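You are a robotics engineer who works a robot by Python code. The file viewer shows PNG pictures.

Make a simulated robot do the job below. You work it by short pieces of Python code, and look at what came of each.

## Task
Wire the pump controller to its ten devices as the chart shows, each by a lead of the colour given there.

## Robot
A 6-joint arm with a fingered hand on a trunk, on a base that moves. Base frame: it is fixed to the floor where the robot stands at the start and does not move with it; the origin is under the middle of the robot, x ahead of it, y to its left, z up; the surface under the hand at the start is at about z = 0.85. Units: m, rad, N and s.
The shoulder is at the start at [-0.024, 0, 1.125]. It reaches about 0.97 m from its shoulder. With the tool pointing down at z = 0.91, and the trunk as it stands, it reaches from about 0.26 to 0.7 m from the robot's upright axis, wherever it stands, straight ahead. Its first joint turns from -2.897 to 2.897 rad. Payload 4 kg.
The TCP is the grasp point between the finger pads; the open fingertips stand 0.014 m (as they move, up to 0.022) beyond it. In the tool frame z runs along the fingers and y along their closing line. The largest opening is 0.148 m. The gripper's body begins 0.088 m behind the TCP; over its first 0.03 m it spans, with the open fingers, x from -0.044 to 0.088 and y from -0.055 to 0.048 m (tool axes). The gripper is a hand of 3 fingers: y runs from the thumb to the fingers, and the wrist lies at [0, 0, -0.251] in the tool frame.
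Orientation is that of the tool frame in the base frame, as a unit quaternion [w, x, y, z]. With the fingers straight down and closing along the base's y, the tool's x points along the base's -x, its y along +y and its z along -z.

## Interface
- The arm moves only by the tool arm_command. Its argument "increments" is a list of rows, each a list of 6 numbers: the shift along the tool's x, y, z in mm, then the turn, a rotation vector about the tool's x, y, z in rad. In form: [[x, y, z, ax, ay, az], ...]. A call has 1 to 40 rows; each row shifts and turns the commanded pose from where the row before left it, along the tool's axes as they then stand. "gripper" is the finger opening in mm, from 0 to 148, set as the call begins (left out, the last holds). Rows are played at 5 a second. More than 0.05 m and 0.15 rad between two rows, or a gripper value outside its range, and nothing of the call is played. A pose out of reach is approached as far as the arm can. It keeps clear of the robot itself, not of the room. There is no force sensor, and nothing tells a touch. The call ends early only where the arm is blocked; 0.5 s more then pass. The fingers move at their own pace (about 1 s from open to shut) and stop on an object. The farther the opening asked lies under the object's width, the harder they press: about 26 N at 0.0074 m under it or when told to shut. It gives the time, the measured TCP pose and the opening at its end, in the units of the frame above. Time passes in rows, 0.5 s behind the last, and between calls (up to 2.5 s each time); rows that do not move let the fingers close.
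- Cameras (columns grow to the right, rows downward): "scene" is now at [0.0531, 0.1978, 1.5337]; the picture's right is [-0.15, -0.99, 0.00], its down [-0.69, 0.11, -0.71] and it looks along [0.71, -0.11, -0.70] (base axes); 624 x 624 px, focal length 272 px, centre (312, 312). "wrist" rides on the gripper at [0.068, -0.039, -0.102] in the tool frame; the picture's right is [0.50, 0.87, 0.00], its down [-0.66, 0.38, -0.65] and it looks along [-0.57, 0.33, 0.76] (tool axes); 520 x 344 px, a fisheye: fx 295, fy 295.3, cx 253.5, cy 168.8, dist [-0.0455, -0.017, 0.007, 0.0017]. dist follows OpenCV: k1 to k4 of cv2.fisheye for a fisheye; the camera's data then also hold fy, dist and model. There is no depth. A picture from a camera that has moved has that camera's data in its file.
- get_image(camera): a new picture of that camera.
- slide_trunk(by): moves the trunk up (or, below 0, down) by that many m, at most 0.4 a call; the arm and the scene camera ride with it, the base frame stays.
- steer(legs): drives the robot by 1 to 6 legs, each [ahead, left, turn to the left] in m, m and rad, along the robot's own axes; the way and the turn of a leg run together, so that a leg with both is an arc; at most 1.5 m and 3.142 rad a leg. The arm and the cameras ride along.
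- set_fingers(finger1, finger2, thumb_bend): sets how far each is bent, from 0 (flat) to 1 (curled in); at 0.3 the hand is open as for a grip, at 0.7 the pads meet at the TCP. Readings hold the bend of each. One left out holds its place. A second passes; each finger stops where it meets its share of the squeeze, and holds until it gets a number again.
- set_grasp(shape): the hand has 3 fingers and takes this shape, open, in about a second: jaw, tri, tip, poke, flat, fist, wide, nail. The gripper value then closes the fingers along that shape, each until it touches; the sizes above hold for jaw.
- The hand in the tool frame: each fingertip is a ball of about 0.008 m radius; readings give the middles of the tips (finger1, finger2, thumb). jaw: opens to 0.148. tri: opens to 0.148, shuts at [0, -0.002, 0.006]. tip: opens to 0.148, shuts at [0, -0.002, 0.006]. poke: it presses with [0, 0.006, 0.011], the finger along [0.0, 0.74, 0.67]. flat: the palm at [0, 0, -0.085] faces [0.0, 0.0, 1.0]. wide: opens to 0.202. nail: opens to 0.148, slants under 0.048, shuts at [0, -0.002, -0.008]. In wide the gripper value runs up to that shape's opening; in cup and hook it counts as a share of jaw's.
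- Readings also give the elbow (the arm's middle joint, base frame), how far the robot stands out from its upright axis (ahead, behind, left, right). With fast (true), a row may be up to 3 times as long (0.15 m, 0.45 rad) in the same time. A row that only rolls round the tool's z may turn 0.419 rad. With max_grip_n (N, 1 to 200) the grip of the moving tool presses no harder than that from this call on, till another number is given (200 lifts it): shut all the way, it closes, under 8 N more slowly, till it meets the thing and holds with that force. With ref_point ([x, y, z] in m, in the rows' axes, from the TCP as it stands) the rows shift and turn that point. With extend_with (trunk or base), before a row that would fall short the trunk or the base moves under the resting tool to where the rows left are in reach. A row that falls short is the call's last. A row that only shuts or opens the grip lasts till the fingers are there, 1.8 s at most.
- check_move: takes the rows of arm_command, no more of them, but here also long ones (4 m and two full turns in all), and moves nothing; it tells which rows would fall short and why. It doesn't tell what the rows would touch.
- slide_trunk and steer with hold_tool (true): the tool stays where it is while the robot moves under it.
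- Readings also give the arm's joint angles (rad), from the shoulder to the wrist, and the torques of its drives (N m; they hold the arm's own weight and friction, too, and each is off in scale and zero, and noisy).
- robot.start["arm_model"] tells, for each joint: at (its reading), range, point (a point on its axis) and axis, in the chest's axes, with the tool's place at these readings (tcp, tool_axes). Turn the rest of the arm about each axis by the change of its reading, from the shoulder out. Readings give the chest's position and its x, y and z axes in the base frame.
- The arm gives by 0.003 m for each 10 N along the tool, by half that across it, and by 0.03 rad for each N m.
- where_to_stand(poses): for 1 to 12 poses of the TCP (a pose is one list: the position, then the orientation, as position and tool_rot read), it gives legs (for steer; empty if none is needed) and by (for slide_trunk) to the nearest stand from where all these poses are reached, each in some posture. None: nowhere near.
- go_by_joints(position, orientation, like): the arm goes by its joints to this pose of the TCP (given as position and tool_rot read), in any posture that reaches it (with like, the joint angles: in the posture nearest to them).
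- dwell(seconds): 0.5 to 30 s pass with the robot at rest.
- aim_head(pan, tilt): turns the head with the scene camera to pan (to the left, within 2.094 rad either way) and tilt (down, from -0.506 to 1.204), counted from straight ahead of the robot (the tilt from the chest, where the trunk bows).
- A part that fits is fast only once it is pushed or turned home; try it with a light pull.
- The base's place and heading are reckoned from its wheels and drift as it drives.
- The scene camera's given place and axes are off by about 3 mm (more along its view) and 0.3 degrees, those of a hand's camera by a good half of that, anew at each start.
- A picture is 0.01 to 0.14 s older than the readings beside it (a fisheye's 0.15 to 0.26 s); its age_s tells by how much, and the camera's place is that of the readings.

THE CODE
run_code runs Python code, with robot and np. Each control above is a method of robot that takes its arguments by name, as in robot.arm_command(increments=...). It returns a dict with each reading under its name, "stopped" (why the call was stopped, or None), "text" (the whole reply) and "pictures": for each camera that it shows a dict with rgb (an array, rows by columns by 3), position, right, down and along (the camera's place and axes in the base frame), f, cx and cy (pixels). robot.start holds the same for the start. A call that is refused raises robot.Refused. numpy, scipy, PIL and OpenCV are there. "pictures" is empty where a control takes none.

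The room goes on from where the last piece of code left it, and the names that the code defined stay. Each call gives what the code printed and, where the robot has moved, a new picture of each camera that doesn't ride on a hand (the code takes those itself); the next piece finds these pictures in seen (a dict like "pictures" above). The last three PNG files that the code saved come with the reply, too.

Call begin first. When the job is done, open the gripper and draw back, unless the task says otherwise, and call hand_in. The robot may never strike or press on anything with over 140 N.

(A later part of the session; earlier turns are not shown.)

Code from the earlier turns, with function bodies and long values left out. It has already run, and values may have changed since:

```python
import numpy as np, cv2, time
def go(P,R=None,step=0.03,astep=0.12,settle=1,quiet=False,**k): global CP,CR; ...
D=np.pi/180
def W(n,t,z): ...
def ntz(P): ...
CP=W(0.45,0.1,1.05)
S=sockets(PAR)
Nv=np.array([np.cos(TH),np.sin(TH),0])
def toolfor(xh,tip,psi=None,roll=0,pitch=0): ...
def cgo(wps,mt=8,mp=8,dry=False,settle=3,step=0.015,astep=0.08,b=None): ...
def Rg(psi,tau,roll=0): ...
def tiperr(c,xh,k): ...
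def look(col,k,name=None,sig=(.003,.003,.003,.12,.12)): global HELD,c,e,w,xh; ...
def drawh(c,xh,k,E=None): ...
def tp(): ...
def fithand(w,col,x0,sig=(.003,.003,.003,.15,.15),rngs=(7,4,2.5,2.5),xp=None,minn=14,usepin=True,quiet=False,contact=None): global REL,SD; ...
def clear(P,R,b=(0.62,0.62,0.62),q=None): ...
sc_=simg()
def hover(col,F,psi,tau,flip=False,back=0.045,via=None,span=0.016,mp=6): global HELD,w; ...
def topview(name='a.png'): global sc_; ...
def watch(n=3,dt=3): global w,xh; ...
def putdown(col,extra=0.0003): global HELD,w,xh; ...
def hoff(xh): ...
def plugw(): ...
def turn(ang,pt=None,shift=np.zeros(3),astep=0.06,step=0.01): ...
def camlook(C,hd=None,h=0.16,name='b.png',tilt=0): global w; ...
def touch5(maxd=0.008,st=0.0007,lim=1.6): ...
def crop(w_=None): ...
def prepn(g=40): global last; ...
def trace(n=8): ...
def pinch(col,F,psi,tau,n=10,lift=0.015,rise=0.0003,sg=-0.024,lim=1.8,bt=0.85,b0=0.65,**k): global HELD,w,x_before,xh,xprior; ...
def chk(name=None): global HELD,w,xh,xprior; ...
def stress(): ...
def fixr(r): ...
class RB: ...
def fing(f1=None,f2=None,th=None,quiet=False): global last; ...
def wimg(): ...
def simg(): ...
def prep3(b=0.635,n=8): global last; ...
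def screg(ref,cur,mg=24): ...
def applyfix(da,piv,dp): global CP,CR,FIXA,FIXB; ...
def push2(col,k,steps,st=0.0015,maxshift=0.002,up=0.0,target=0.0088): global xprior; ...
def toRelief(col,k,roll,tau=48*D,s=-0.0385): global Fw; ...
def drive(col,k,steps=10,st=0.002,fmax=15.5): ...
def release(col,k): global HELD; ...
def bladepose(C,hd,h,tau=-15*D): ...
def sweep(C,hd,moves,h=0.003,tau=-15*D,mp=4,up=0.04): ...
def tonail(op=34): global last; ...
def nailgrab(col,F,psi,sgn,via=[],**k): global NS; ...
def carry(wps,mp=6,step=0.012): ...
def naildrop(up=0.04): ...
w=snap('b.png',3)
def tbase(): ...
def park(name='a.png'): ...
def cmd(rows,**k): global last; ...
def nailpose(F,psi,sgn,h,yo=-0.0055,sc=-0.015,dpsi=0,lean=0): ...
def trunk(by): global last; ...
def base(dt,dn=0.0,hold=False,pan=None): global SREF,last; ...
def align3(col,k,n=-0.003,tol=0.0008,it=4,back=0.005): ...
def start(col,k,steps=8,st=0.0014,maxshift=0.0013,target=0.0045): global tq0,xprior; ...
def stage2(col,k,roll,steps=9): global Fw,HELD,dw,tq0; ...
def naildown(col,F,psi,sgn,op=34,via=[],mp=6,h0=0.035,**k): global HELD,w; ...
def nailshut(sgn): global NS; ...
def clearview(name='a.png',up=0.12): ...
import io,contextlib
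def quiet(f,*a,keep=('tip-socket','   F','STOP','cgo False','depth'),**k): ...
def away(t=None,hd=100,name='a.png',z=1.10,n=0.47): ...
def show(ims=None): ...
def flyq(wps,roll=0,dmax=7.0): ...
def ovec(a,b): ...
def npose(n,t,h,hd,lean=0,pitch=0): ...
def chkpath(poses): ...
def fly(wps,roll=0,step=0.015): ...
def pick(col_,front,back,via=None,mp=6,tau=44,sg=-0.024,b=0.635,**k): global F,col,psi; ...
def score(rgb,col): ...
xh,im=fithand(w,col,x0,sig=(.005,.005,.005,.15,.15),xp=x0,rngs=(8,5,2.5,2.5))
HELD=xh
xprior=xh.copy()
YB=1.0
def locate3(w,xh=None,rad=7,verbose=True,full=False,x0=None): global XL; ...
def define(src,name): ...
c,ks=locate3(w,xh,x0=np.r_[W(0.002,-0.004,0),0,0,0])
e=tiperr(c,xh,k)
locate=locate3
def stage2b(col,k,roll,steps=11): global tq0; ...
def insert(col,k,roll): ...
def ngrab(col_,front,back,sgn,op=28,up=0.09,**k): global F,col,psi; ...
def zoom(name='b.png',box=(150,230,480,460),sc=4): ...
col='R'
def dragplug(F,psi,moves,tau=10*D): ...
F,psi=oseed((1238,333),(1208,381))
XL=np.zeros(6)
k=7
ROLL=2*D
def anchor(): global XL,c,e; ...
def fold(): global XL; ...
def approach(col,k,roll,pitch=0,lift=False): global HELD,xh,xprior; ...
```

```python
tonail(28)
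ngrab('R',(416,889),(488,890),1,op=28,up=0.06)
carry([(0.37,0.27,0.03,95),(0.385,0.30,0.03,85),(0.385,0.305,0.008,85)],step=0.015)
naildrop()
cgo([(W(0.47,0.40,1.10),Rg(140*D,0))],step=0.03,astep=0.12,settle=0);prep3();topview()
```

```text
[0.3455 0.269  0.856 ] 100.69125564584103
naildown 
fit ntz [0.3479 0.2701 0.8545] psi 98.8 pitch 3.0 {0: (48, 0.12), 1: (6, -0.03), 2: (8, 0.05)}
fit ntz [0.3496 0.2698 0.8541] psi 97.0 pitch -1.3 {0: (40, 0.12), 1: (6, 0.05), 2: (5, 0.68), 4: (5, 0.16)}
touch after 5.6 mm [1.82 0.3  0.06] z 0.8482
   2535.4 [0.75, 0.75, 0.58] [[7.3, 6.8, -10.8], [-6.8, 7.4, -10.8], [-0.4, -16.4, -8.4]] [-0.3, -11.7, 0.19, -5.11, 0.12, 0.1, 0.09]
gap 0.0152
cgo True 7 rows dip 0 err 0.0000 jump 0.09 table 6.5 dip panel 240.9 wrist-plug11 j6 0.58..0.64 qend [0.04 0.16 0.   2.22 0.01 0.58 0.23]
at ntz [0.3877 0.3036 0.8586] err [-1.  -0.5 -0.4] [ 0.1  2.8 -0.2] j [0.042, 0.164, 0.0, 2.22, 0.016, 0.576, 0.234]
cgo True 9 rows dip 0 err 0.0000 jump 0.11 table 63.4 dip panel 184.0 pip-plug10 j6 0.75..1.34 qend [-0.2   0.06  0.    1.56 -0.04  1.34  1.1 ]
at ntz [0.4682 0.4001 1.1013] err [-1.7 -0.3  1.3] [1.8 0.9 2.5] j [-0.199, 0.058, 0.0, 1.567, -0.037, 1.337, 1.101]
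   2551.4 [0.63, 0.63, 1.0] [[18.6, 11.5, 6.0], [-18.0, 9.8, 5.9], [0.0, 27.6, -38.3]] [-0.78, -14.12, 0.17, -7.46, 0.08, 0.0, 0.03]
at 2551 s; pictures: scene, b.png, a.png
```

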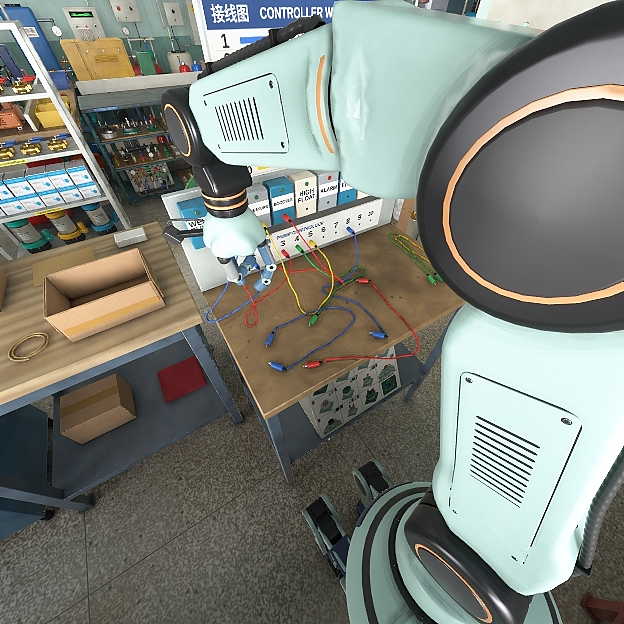

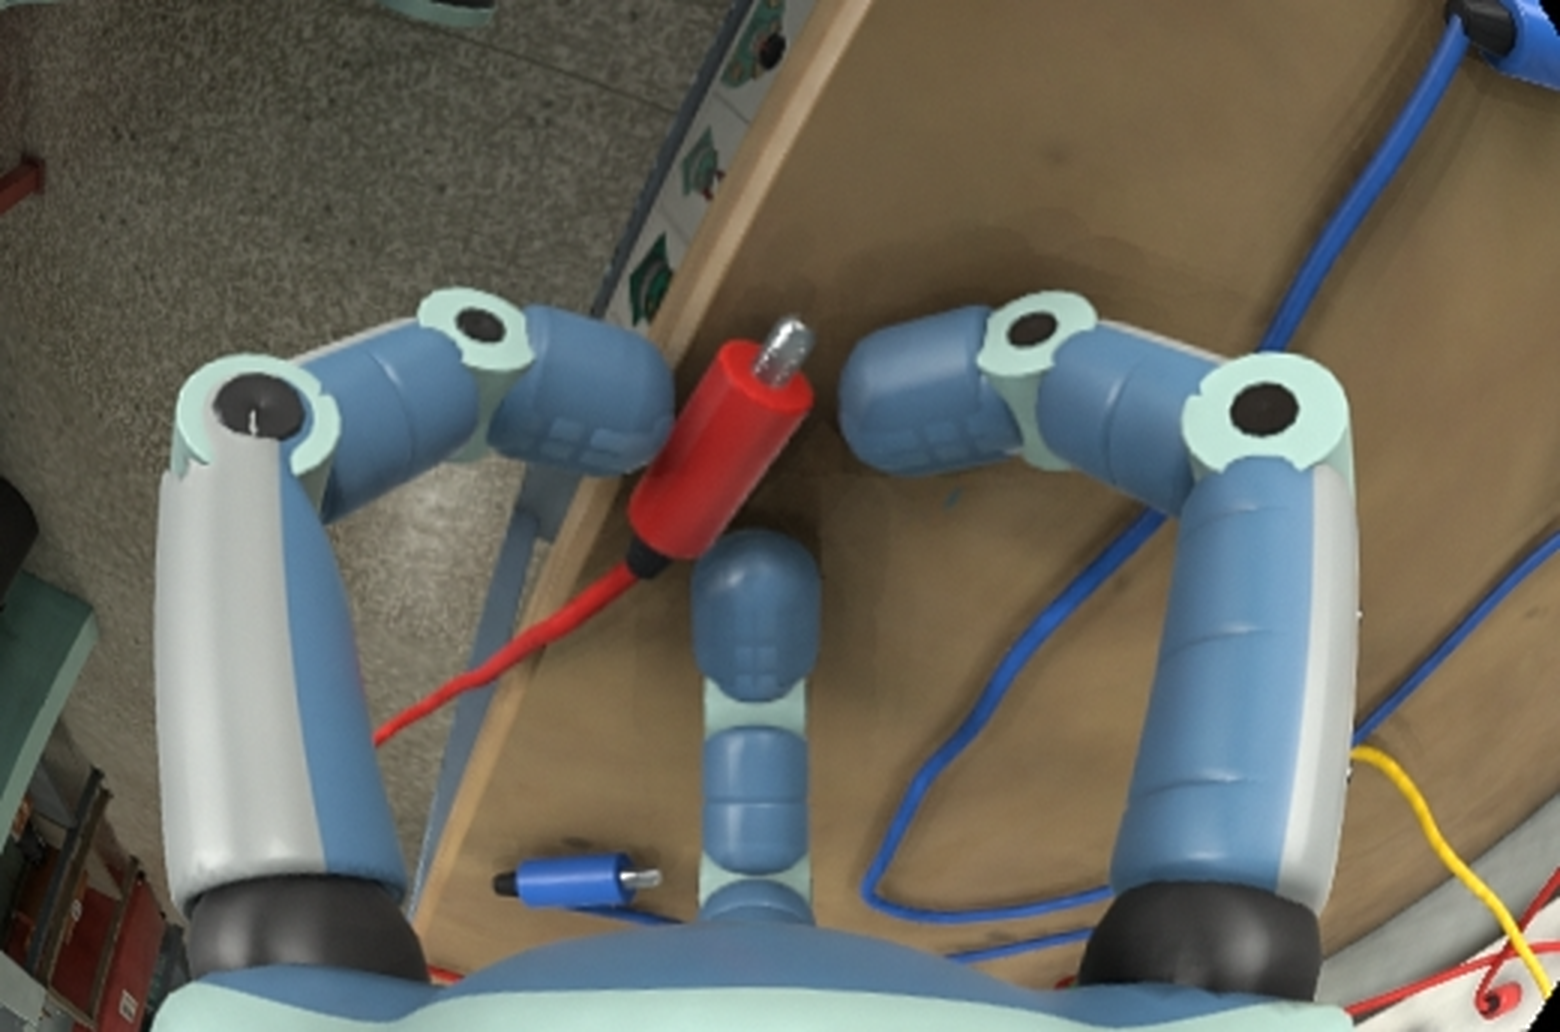

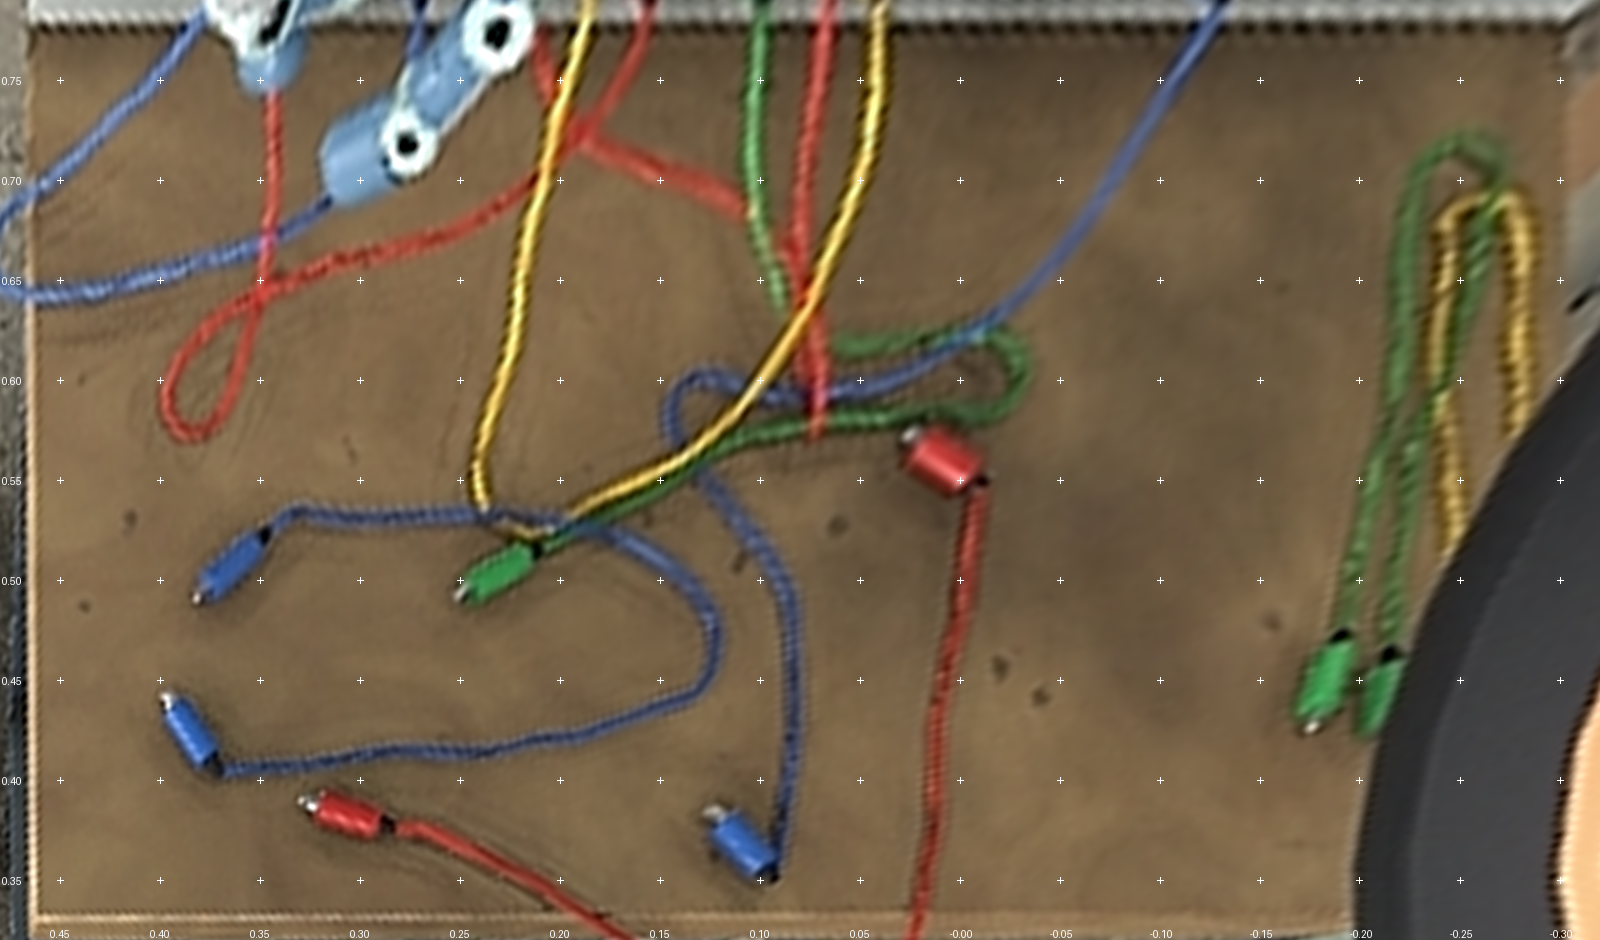

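```python
import inspect
topview('a.png')
from PIL import Image
Image.fromarray(sc_['rgb']).resize((1248,1248),Image.LANCZOS).save('b.png')
```

```text
at 2551 s; pictures: a.png, b.png
```

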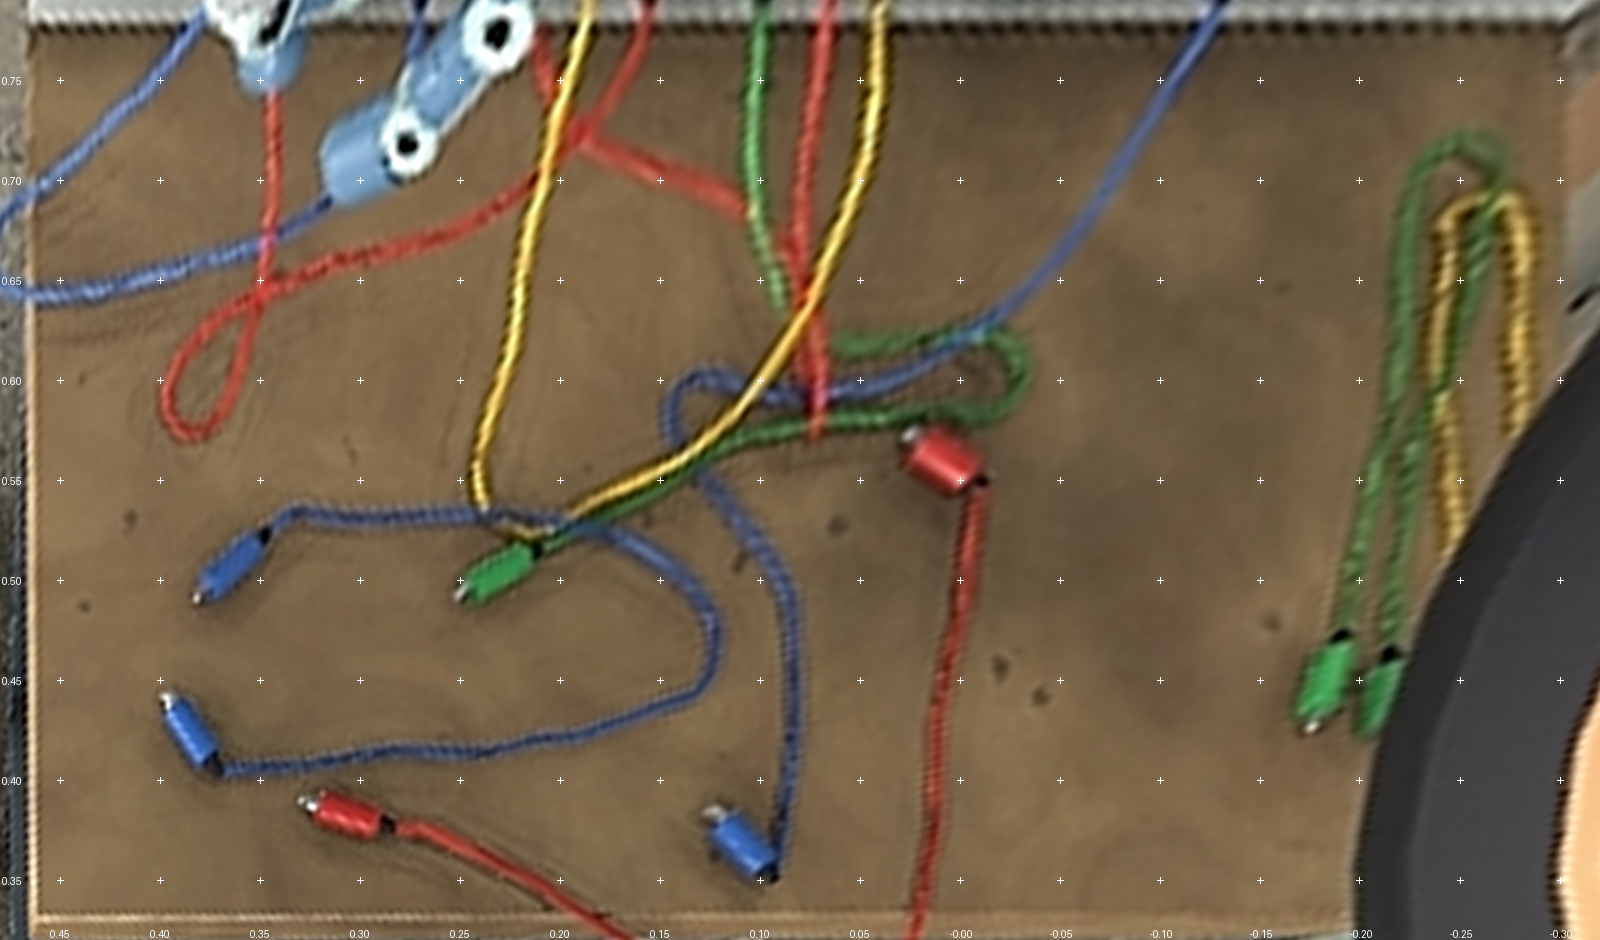

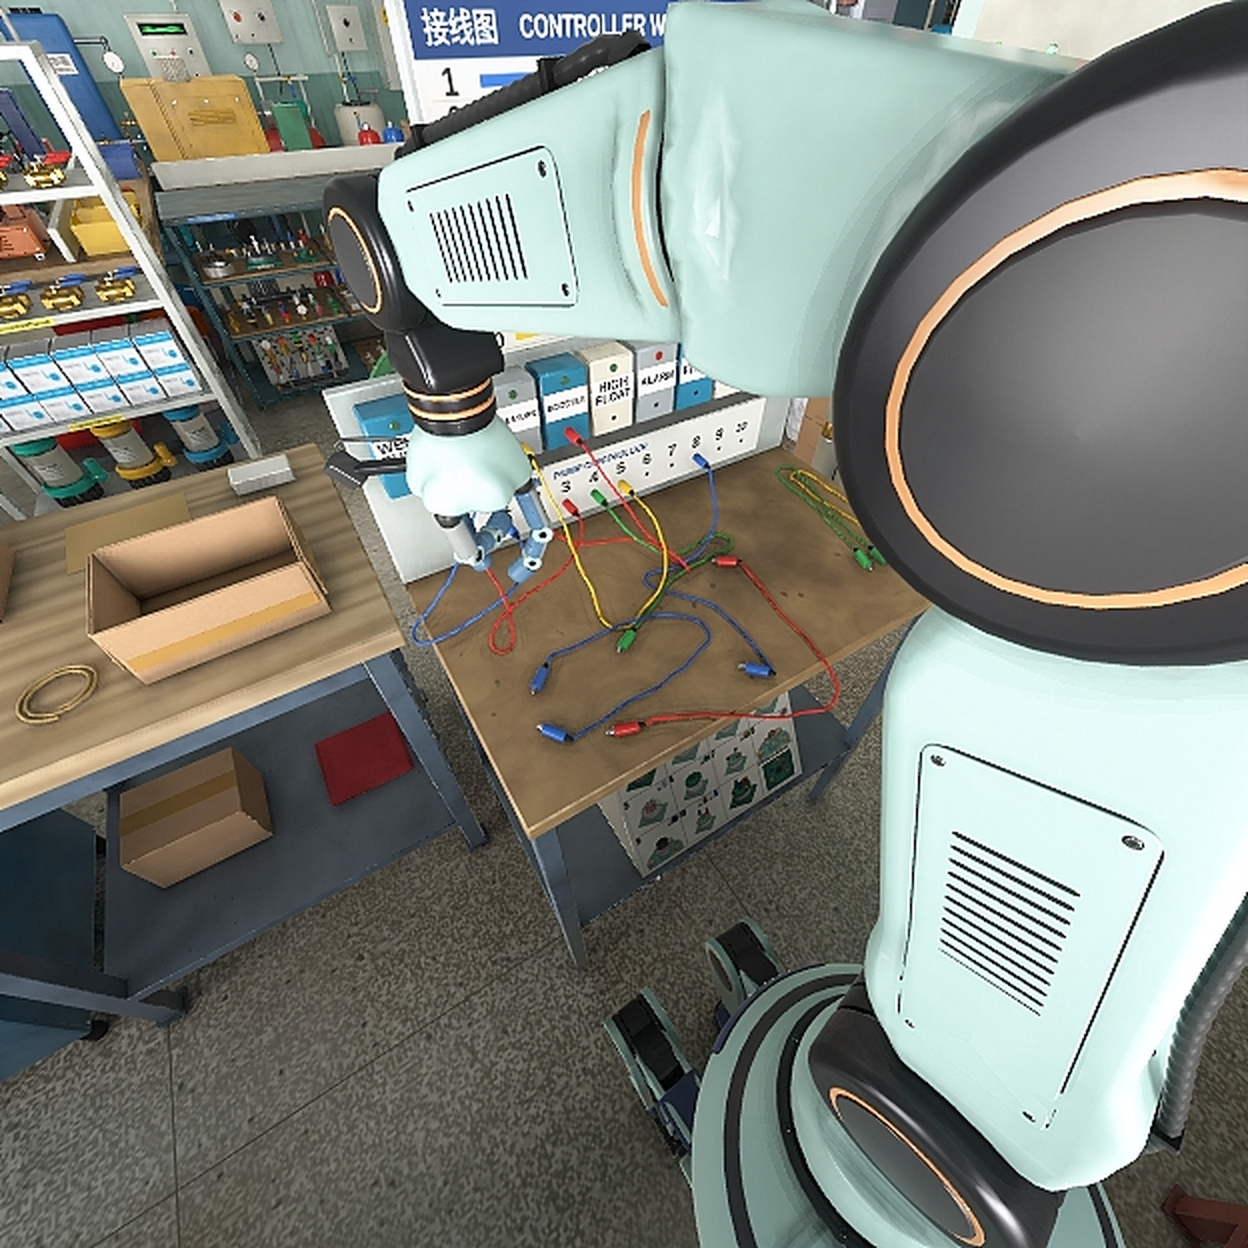

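```python
print(tp(),tbase(),YB)
pick('red',(914,442),(970,473),via=[(W(0.47,0.15,1.05),Rg(100*D,35*D))],tau=45,sg=-0.025)
```

```text
[[18.6, 11.5, 6.0], [-18.0, 9.8, 5.9], [0.0, 27.6, -38.3]] 0.3200996305070353 1.0
[0.5685 0.0221 0.856 ] 72.51931855251608
cgo True 26 rows dip 0 err 0.0000 jump 0.09 table 31.1 tip panel 98.2 cam-plug7 j6 1.30..1.61 qend [0.82 0.99 0.   0.82 0.87 1.55 1.07]
at ntz [ 0.5675 -0.0224  0.9016] err [-1.1  0.2  0.2] [-3.2  0.7  4.7] j [0.822, 0.991, 0.0, 0.827, 0.862, 1.548, 1.059]

Traceback (most recent call last):
  File "code209", line 5, in quiet
    with contextlib.redirect_stdout(buf): r=f(*a,**k)
                                            ~^^^^^^^^
  File "code135", line 7, in hover
    w=snap('b.png',3);F,psi=coarse(w,col,F,psi,span=span);F,psi,im=fittable(w,col,F,psi);Image.fromarray(im).save('a.png')
                            ~~~~~~^^^^^^^^^^^^^^^^^^^^^^^
  File "code48", line 7, in coarse
    m=colmask(w['rgb'],col);z=ZTAB+PR if z is None else z
  File "code48", line 4, in colmask
    v={'B':(b/g-1.62)*6,'R':(r/g-1.9)*4,'G':(g/np.maximum(r,b)-1.3)*6,'Y':np.minimum((g/b-2.0)*3,(g/r-0.6)*10)}[col]
      ~~~~~~~~~~~~~~~~~~~~~~~~~~~~~~~~~~~~~~~~~~~~~~~~~~~~~~~~~~~~~~~~~~~~~~~~~~~~~~~~~~~~~~~~~~~~~~~~~~~~~~~~~^^^^^
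KeyError: 'red'
at 2559 s; pictures: scene, b.png
```

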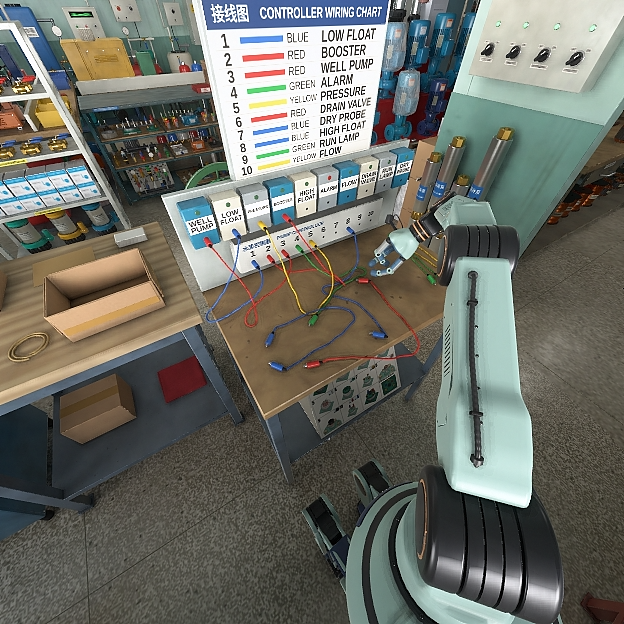

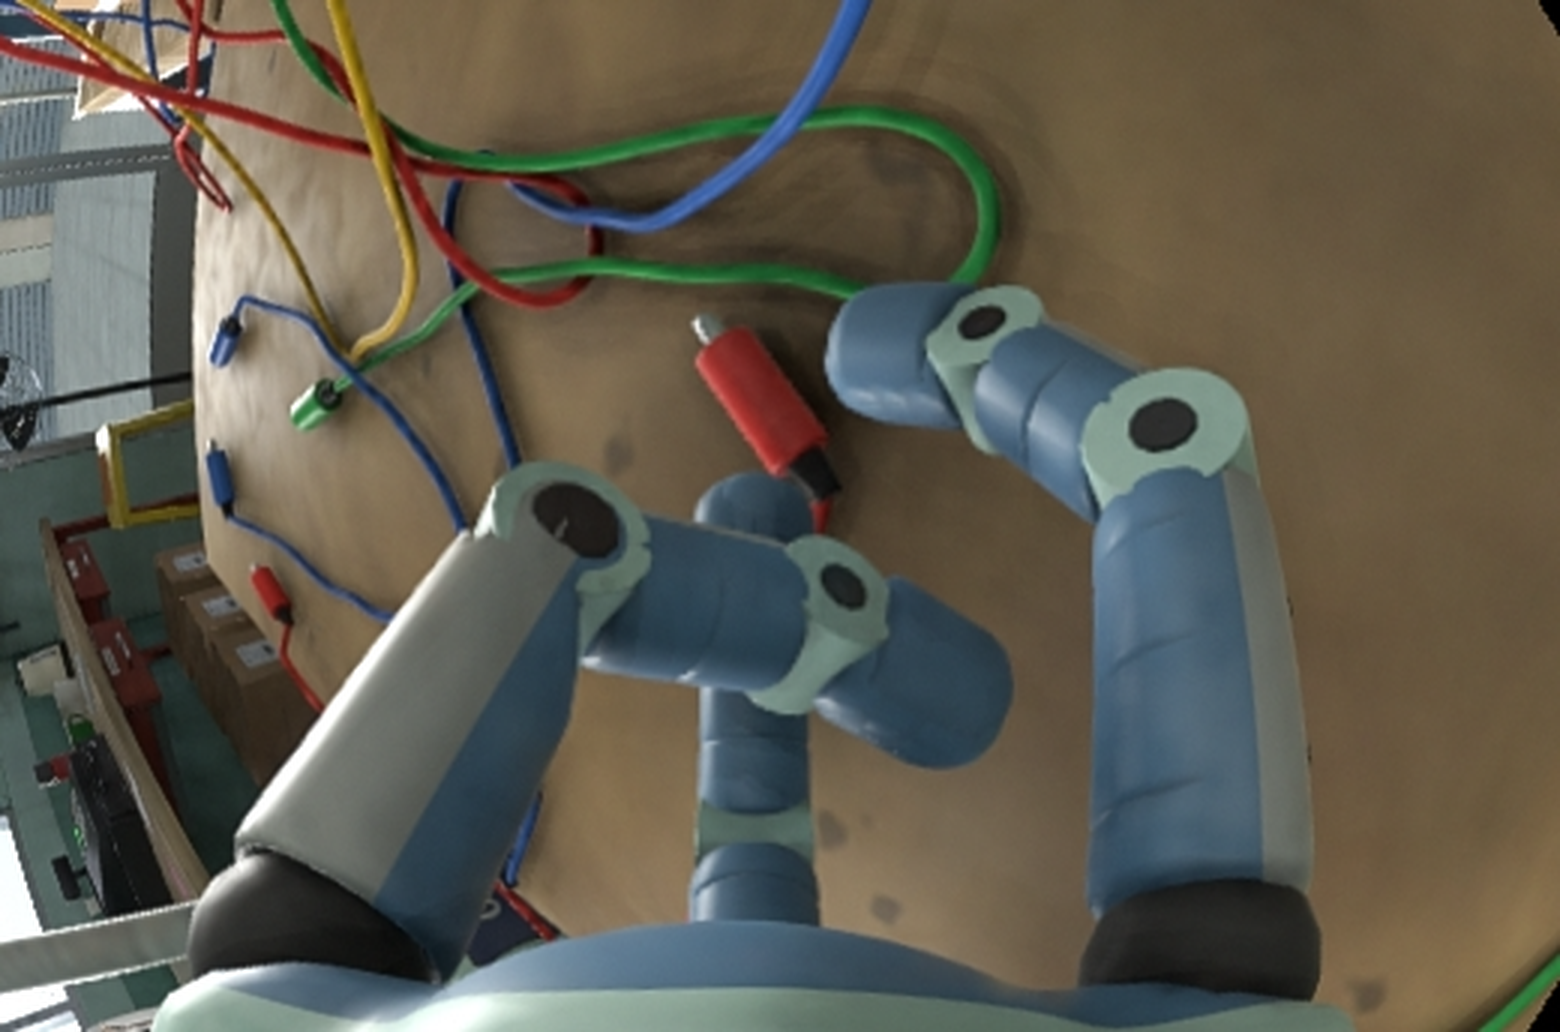

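```python
pick('R',(F,psi),None,tau=45,sg=-0.025)
```

```text
[0.5685 0.0221 0.856 ] 72.51931855251608
hover 
cgo True 1 rows dip 0 err 0.0000 jump 0.01 table 31.5 tip panel 98.2 cam-plug7 j6 1.55..1.55 qend [0.82 0.99 0.   0.82 0.87 1.55 1.06]
coarse 0.99 moved 2.4 mm
fit ntz [0.57   0.022  0.8559] psi 65.0 pitch 1.3 {0: (47, 0.06), 1: (13, -0.08), 3: (9, -0.17), 4: (3, -0.05)}
pinch 
tips rel plug (along,left,up) f1,f2,th [[-25.7, -17.9, 15.4], [-25.1, 17.8, 16.2], [-69.9, 0.1, 34.4]]
tips rel plug (along,left,up) f1,f2,th [[-24.7, -17.5, 9.1], [-24.6, 18.2, 9.9], [-69.8, 0.7, 26.8]]
tips rel plug (along,left,up) f1,f2,th [[-25.9, -17.7, 4.7], [-25.9, 18.0, 5.5], [-71.3, 0.1, 23.4]]
touch after 4.0 mm [ 2.34  0.4  -0.5 ] z 0.8675
tips rel plug (along,left,up) f1,f2,th [[-25.5, -16.1, 3.7], [-24.3, 14.0, 2.9], [-70.2, -3.5, 20.4]]
depth 3.8 h0 2.1
[[14.0, 7.2, 4.5], [-11.4, 4.8, 5.1], [0.9, 28.1, -39.9]] [[-25.2, -12.8, 3.2], [-25.4, 12.7, 4.4], [-72.1, -4.0, 20.4]] tau 44.2 yaw 5.3
at 2578 s; pictures: scene, b.png, a.png
```

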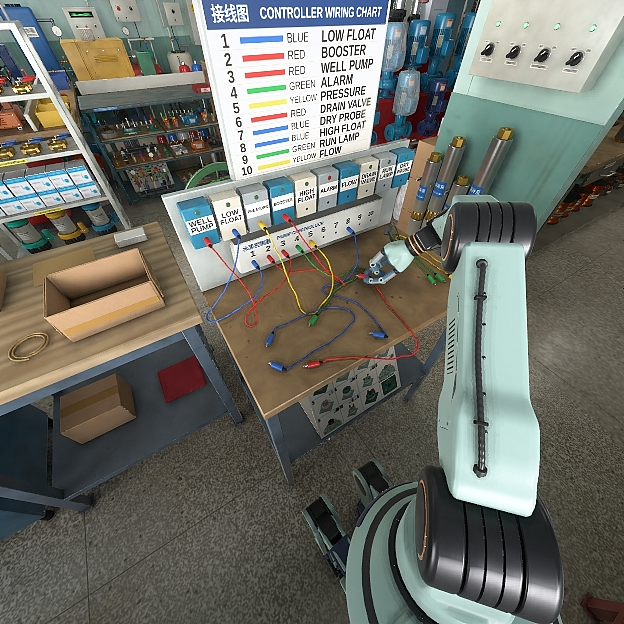

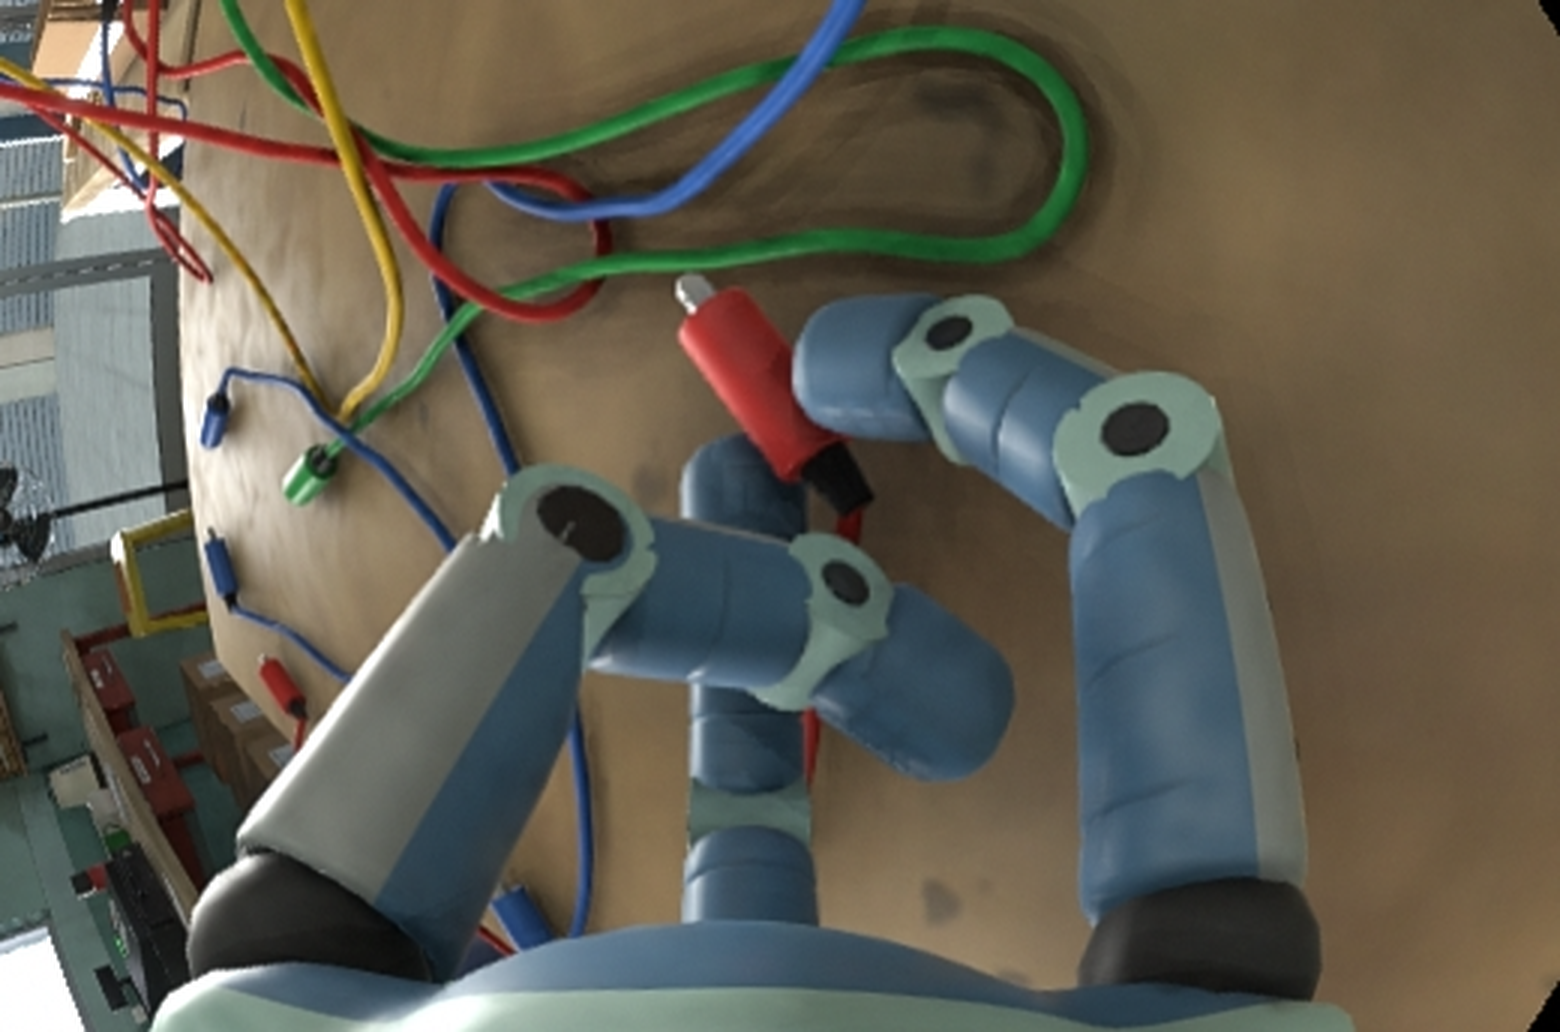

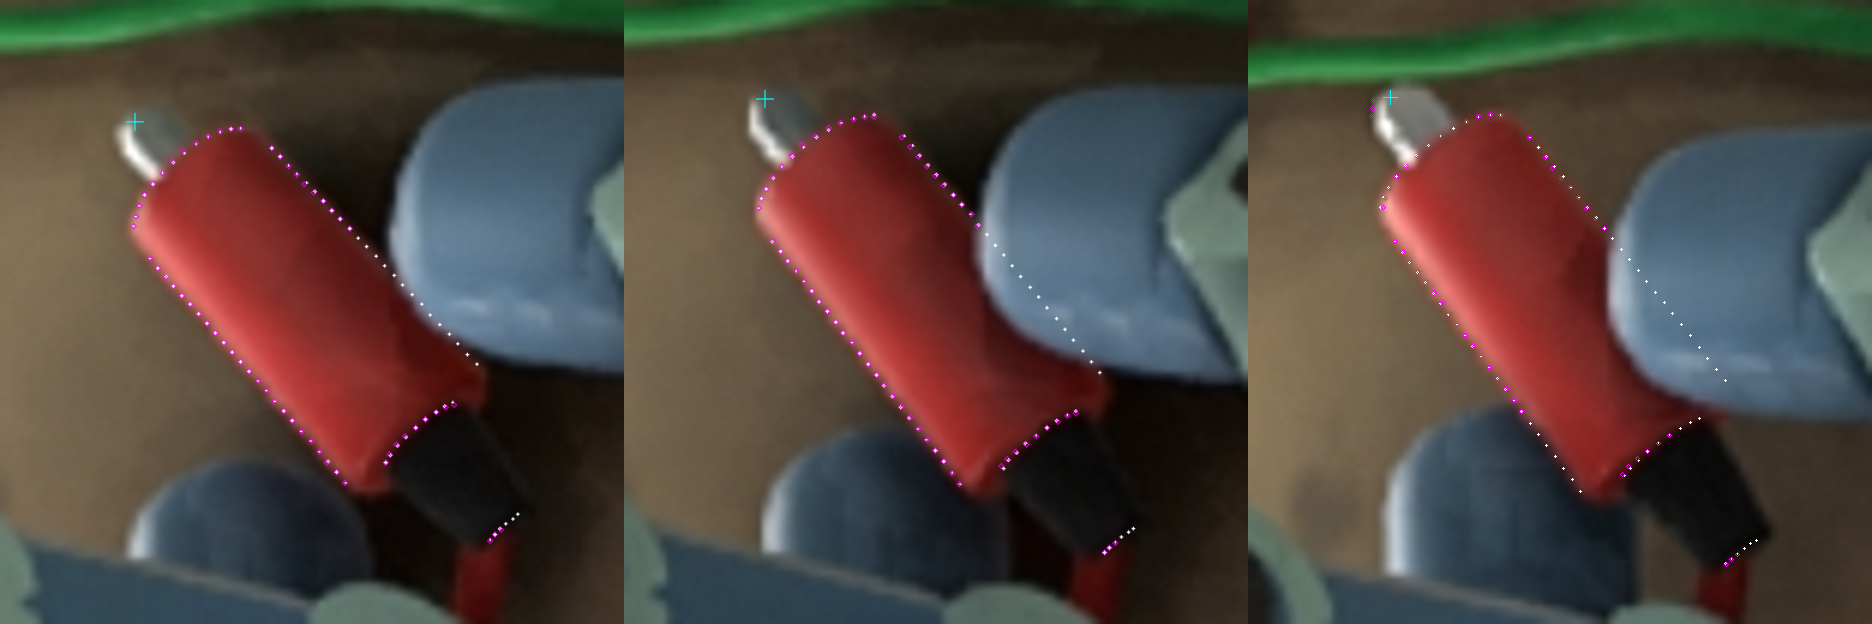

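```python
k=5;ROLL=5*D
flyq([(0.585,0.022,0.915,55),(0.63,0.04,0.937,25),(0.68,0.0516,0.936,11.5)],roll=ROLL)
show(quiet(approach,col,k,ROLL))
```

```text
fly 
   px [[237.8, 105.1], [266.2, 142.9]] tau 42.5 yaw 7.2 s -25.3 depth 5.2 corr 4.4 [[13.7, 6.7, 4.2], [-11.4, 4.8, 5.1]]
approach 
[-28.6   0.4  -1.1] axis yaw -0.3 pitch 0.5 | [-24.7, -13.0, 4.8 tau 42.2 yaw 7.1
[-13.   -0.9   1.3] axis yaw 1.8 pitch -2.5 | [-24.6, -11.9, 3.1 tau 44.9 yaw 5.3
at 2585 s; pictures: scene, a.png, b.png
```

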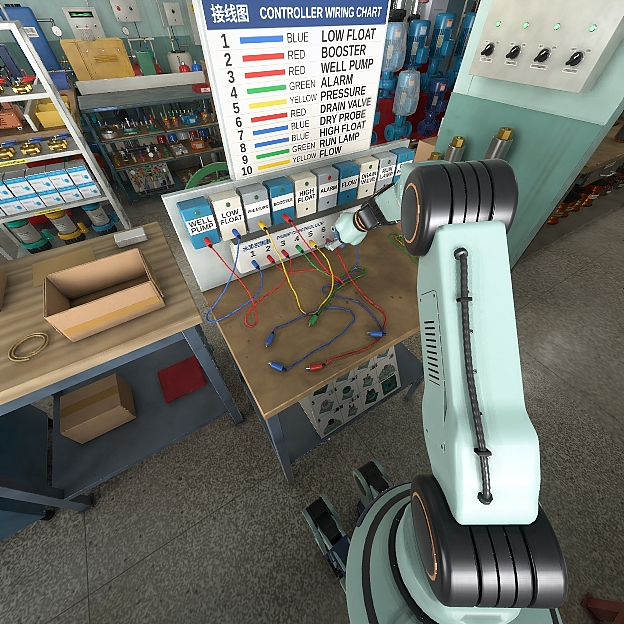

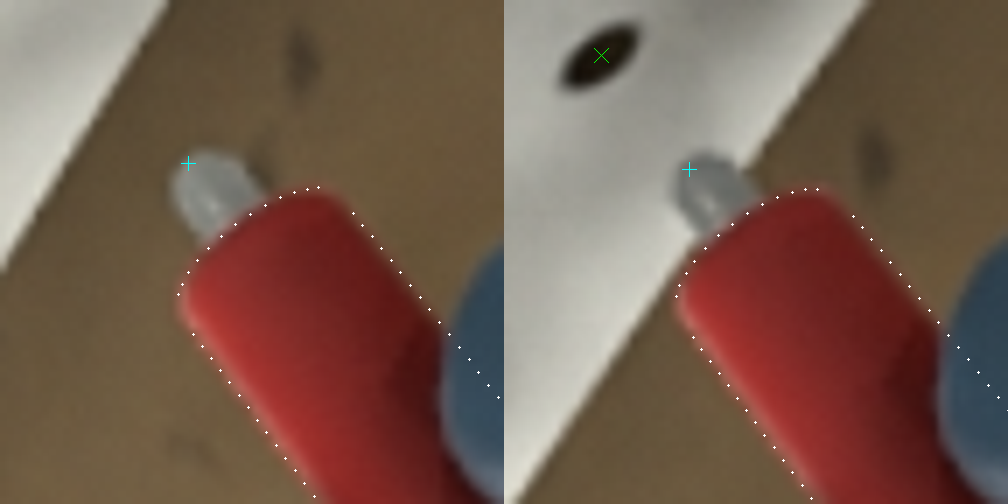

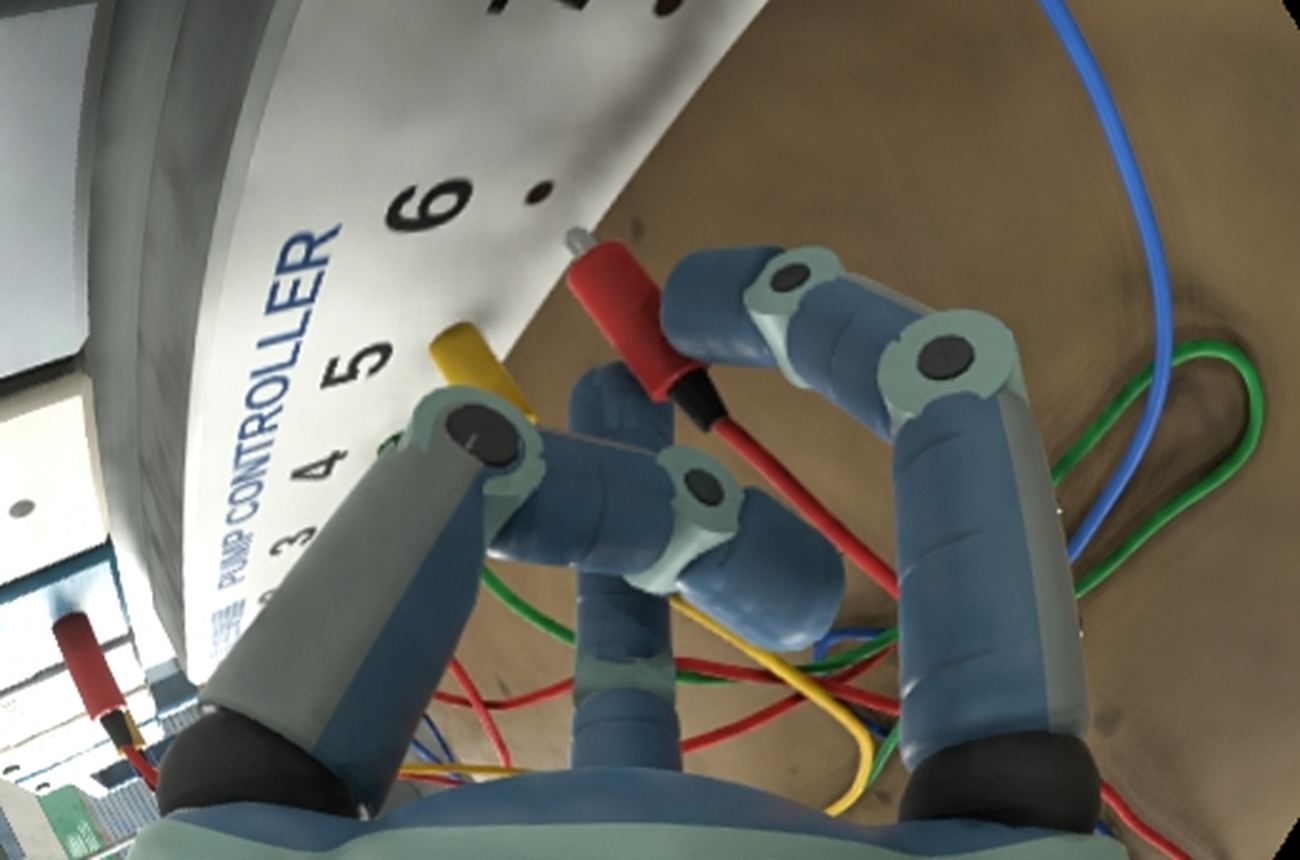

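```python
insert(col,k,ROLL)
away(0.40,hd=130,name='c.png')
```

```text
align3 
[-2.7 -1.1  0.4] axis yaw 1.7 pitch -2.4 | [-24.6, -12.1, 3.4 tau 44.8 yaw 5.4
[-3.  -0.3 -0.3] axis yaw 1.6 pitch -2.2 | [-24.7, -12.3, 3.6 tau 44.6 yaw 5.5
start 
[-1.6  0.4 -0.4] axis yaw 1.8 pitch -2.5 | [-24.6, -12.1, 3.4 tau 44.9 yaw 5.4   F [-0.  -0.1 -0.2] s -24.8
[-1.4 -0.2  0. ] axis yaw 2.5 pitch -3.2 | [-24.4, -11.5, 2.4 tau 45.8 yaw 4.8   F [-0.  -0.4  0.1] s -24.4
[ 0.2 -0.7  1.3] axis yaw 0.4 pitch 0.5 | [-24.8, -12.7, 2.3 tau 41.8 yaw 6.6   F [ 1.1 -0.4  0.2] s -25.0
[ 1.  -0.6  1.3] axis yaw 0.9 pitch 0.6 | [-24.1, -13.0, 3.2 tau 41.7 yaw 6.1   F [ 2.7 -0.3 -0.6] s -24.2
[ 1.3 -0.7  1.2] axis yaw 0.0 pitch 0.9 | [-23.8, -13.3, 3.6 tau 41.4 yaw 6.9   F [ 3.3 -0.2 -0.1] s -24.1
[ 2.2 -0.8  1.4] axis yaw -1.6 pitch 3.9 | [-22.8, -13.5, 4.8 tau 38.2 yaw 8.2   F [ 3.7 -0.1 -0. ] s -23.5
[ 2.5 -0.9  1.6] axis yaw -1.8 pitch 2.1 | [-21.6, -13.5, 5.1 tau 39.9 yaw 8.6   F [ 4.6 -0.1 -0.4] s -22.5
stage2 
[ 2.6 -0.5  1. ] axis yaw -1.4 pitch 1.7 | [-28.4, -20.4, 2.0 tau 40.5 yaw 8.3
[ 2.1 -0.4  0.9] axis yaw -0.9 pitch 1.0 | [-42.5, -21.0, -5.3 tau 46.9 yaw 0.9
[ 1.8 -0.5  1.1] axis yaw -0.5 pitch 0.6 | [-41.0, -20.2, -4.7 tau 47.1 yaw 0.6
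[3.1 0.3 0.1] axis yaw -2.3 pitch -2.2 | [-37.4, -9.6, -0.8 tau 49.7 yaw 2.6
[ 3.3  0.4 -0.1] axis yaw -0.3 pitch -2.4 | [-37.1, -11.1, 0.2 tau 50.0 yaw 0.6   F [ 5.  -0.1 -0. ]
[3.3 0.2 0.2] axis yaw 0.2 pitch -1.1 | [-35.8, -9.9, -0.8 tau 48.8 yaw -0.0   F [ 7.4 -0.1  0.2]
[ 3.3 -0.5  0.9] axis yaw -0.9 pitch -0.3 | [-35.3, -8.5, -2.5 tau 47.8 yaw 1.0   F [9.1 0.1 0.7]
[ 4.2 -0.3  0.6] axis yaw 3.8 pitch -1.1 | [-35.3, -8.7, -2.9 tau 49.1 yaw -3.6   F [9.6 0.5 0.3]
[ 3.8 -0.9  1.4] axis yaw 1.3 pitch -0.1 | [-33.0, -8.9, -3.8 tau 47.7 yaw -1.2   F [11.4  0.6  1.3]
[ 3.9 -0.8  1.3] axis yaw 1.0 pitch -0.2 | [-33.5, -8.7, -3.7 tau 47.7 yaw -1.0   F [12.8  0.5  0.8]
[ 7.1 -0.9  1.3] axis yaw -0.5 pitch -0.4 | [-33.2, -8.5, -4.3 tau 47.8 yaw 0.6   F [10.2  0.3  0.6]
[ 8.2 -0.5  0.7] axis yaw 0.1 pitch -0.1 | [-33.4, -9.1, -3.3 tau 47.4 yaw 0.1   F [11.4  0.4  1.7]
[ 8.2 -0.5  0.7] axis yaw 0.1 pitch -0.1 | [-33.3, -8.3, -4.7 tau 47.6 yaw 0.0   F [15.4  0.8  0.8]
[ 7.7 -0.8  1. ] axis yaw 0.7 pitch -0.9 | [-32.8, -8.8, -4.4 tau 48.3 yaw -0.6   F [17.2 -0.1 -0.4]
release 
[ 8.2 -0.3  0.6] axis yaw 0.5 pitch -0.8 | [-35.7, -20.2, -7.6 tau 48.6 yaw -0.4
{0: 9.5, 1: 9.1, 11: 9.5, 3: 8.7, 2: 9.1, 10: 10.9, 4: 9.1, 13: 8.8, 12: 9.2, 7: 9.0, 5: 8.9}
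cgo True 22 rows dip 0 err 0.0000 jump 0.12 table 119.6 tip panel 37.8 tip-plug5 j6 0.56..1.50 qend [-0.01  0.16  0.    1.47  0.31  1.5   1.04]
at ntz [0.4673 0.4    1.1005] err [-2.6 -0.5  0.5] [3.7 2.5 2.5] j [-0.012, 0.152, 0.0, 1.477, 0.307, 1.504, 1.035]
at 2622 s; pictures: scene, a.png, b.png, c.png
```

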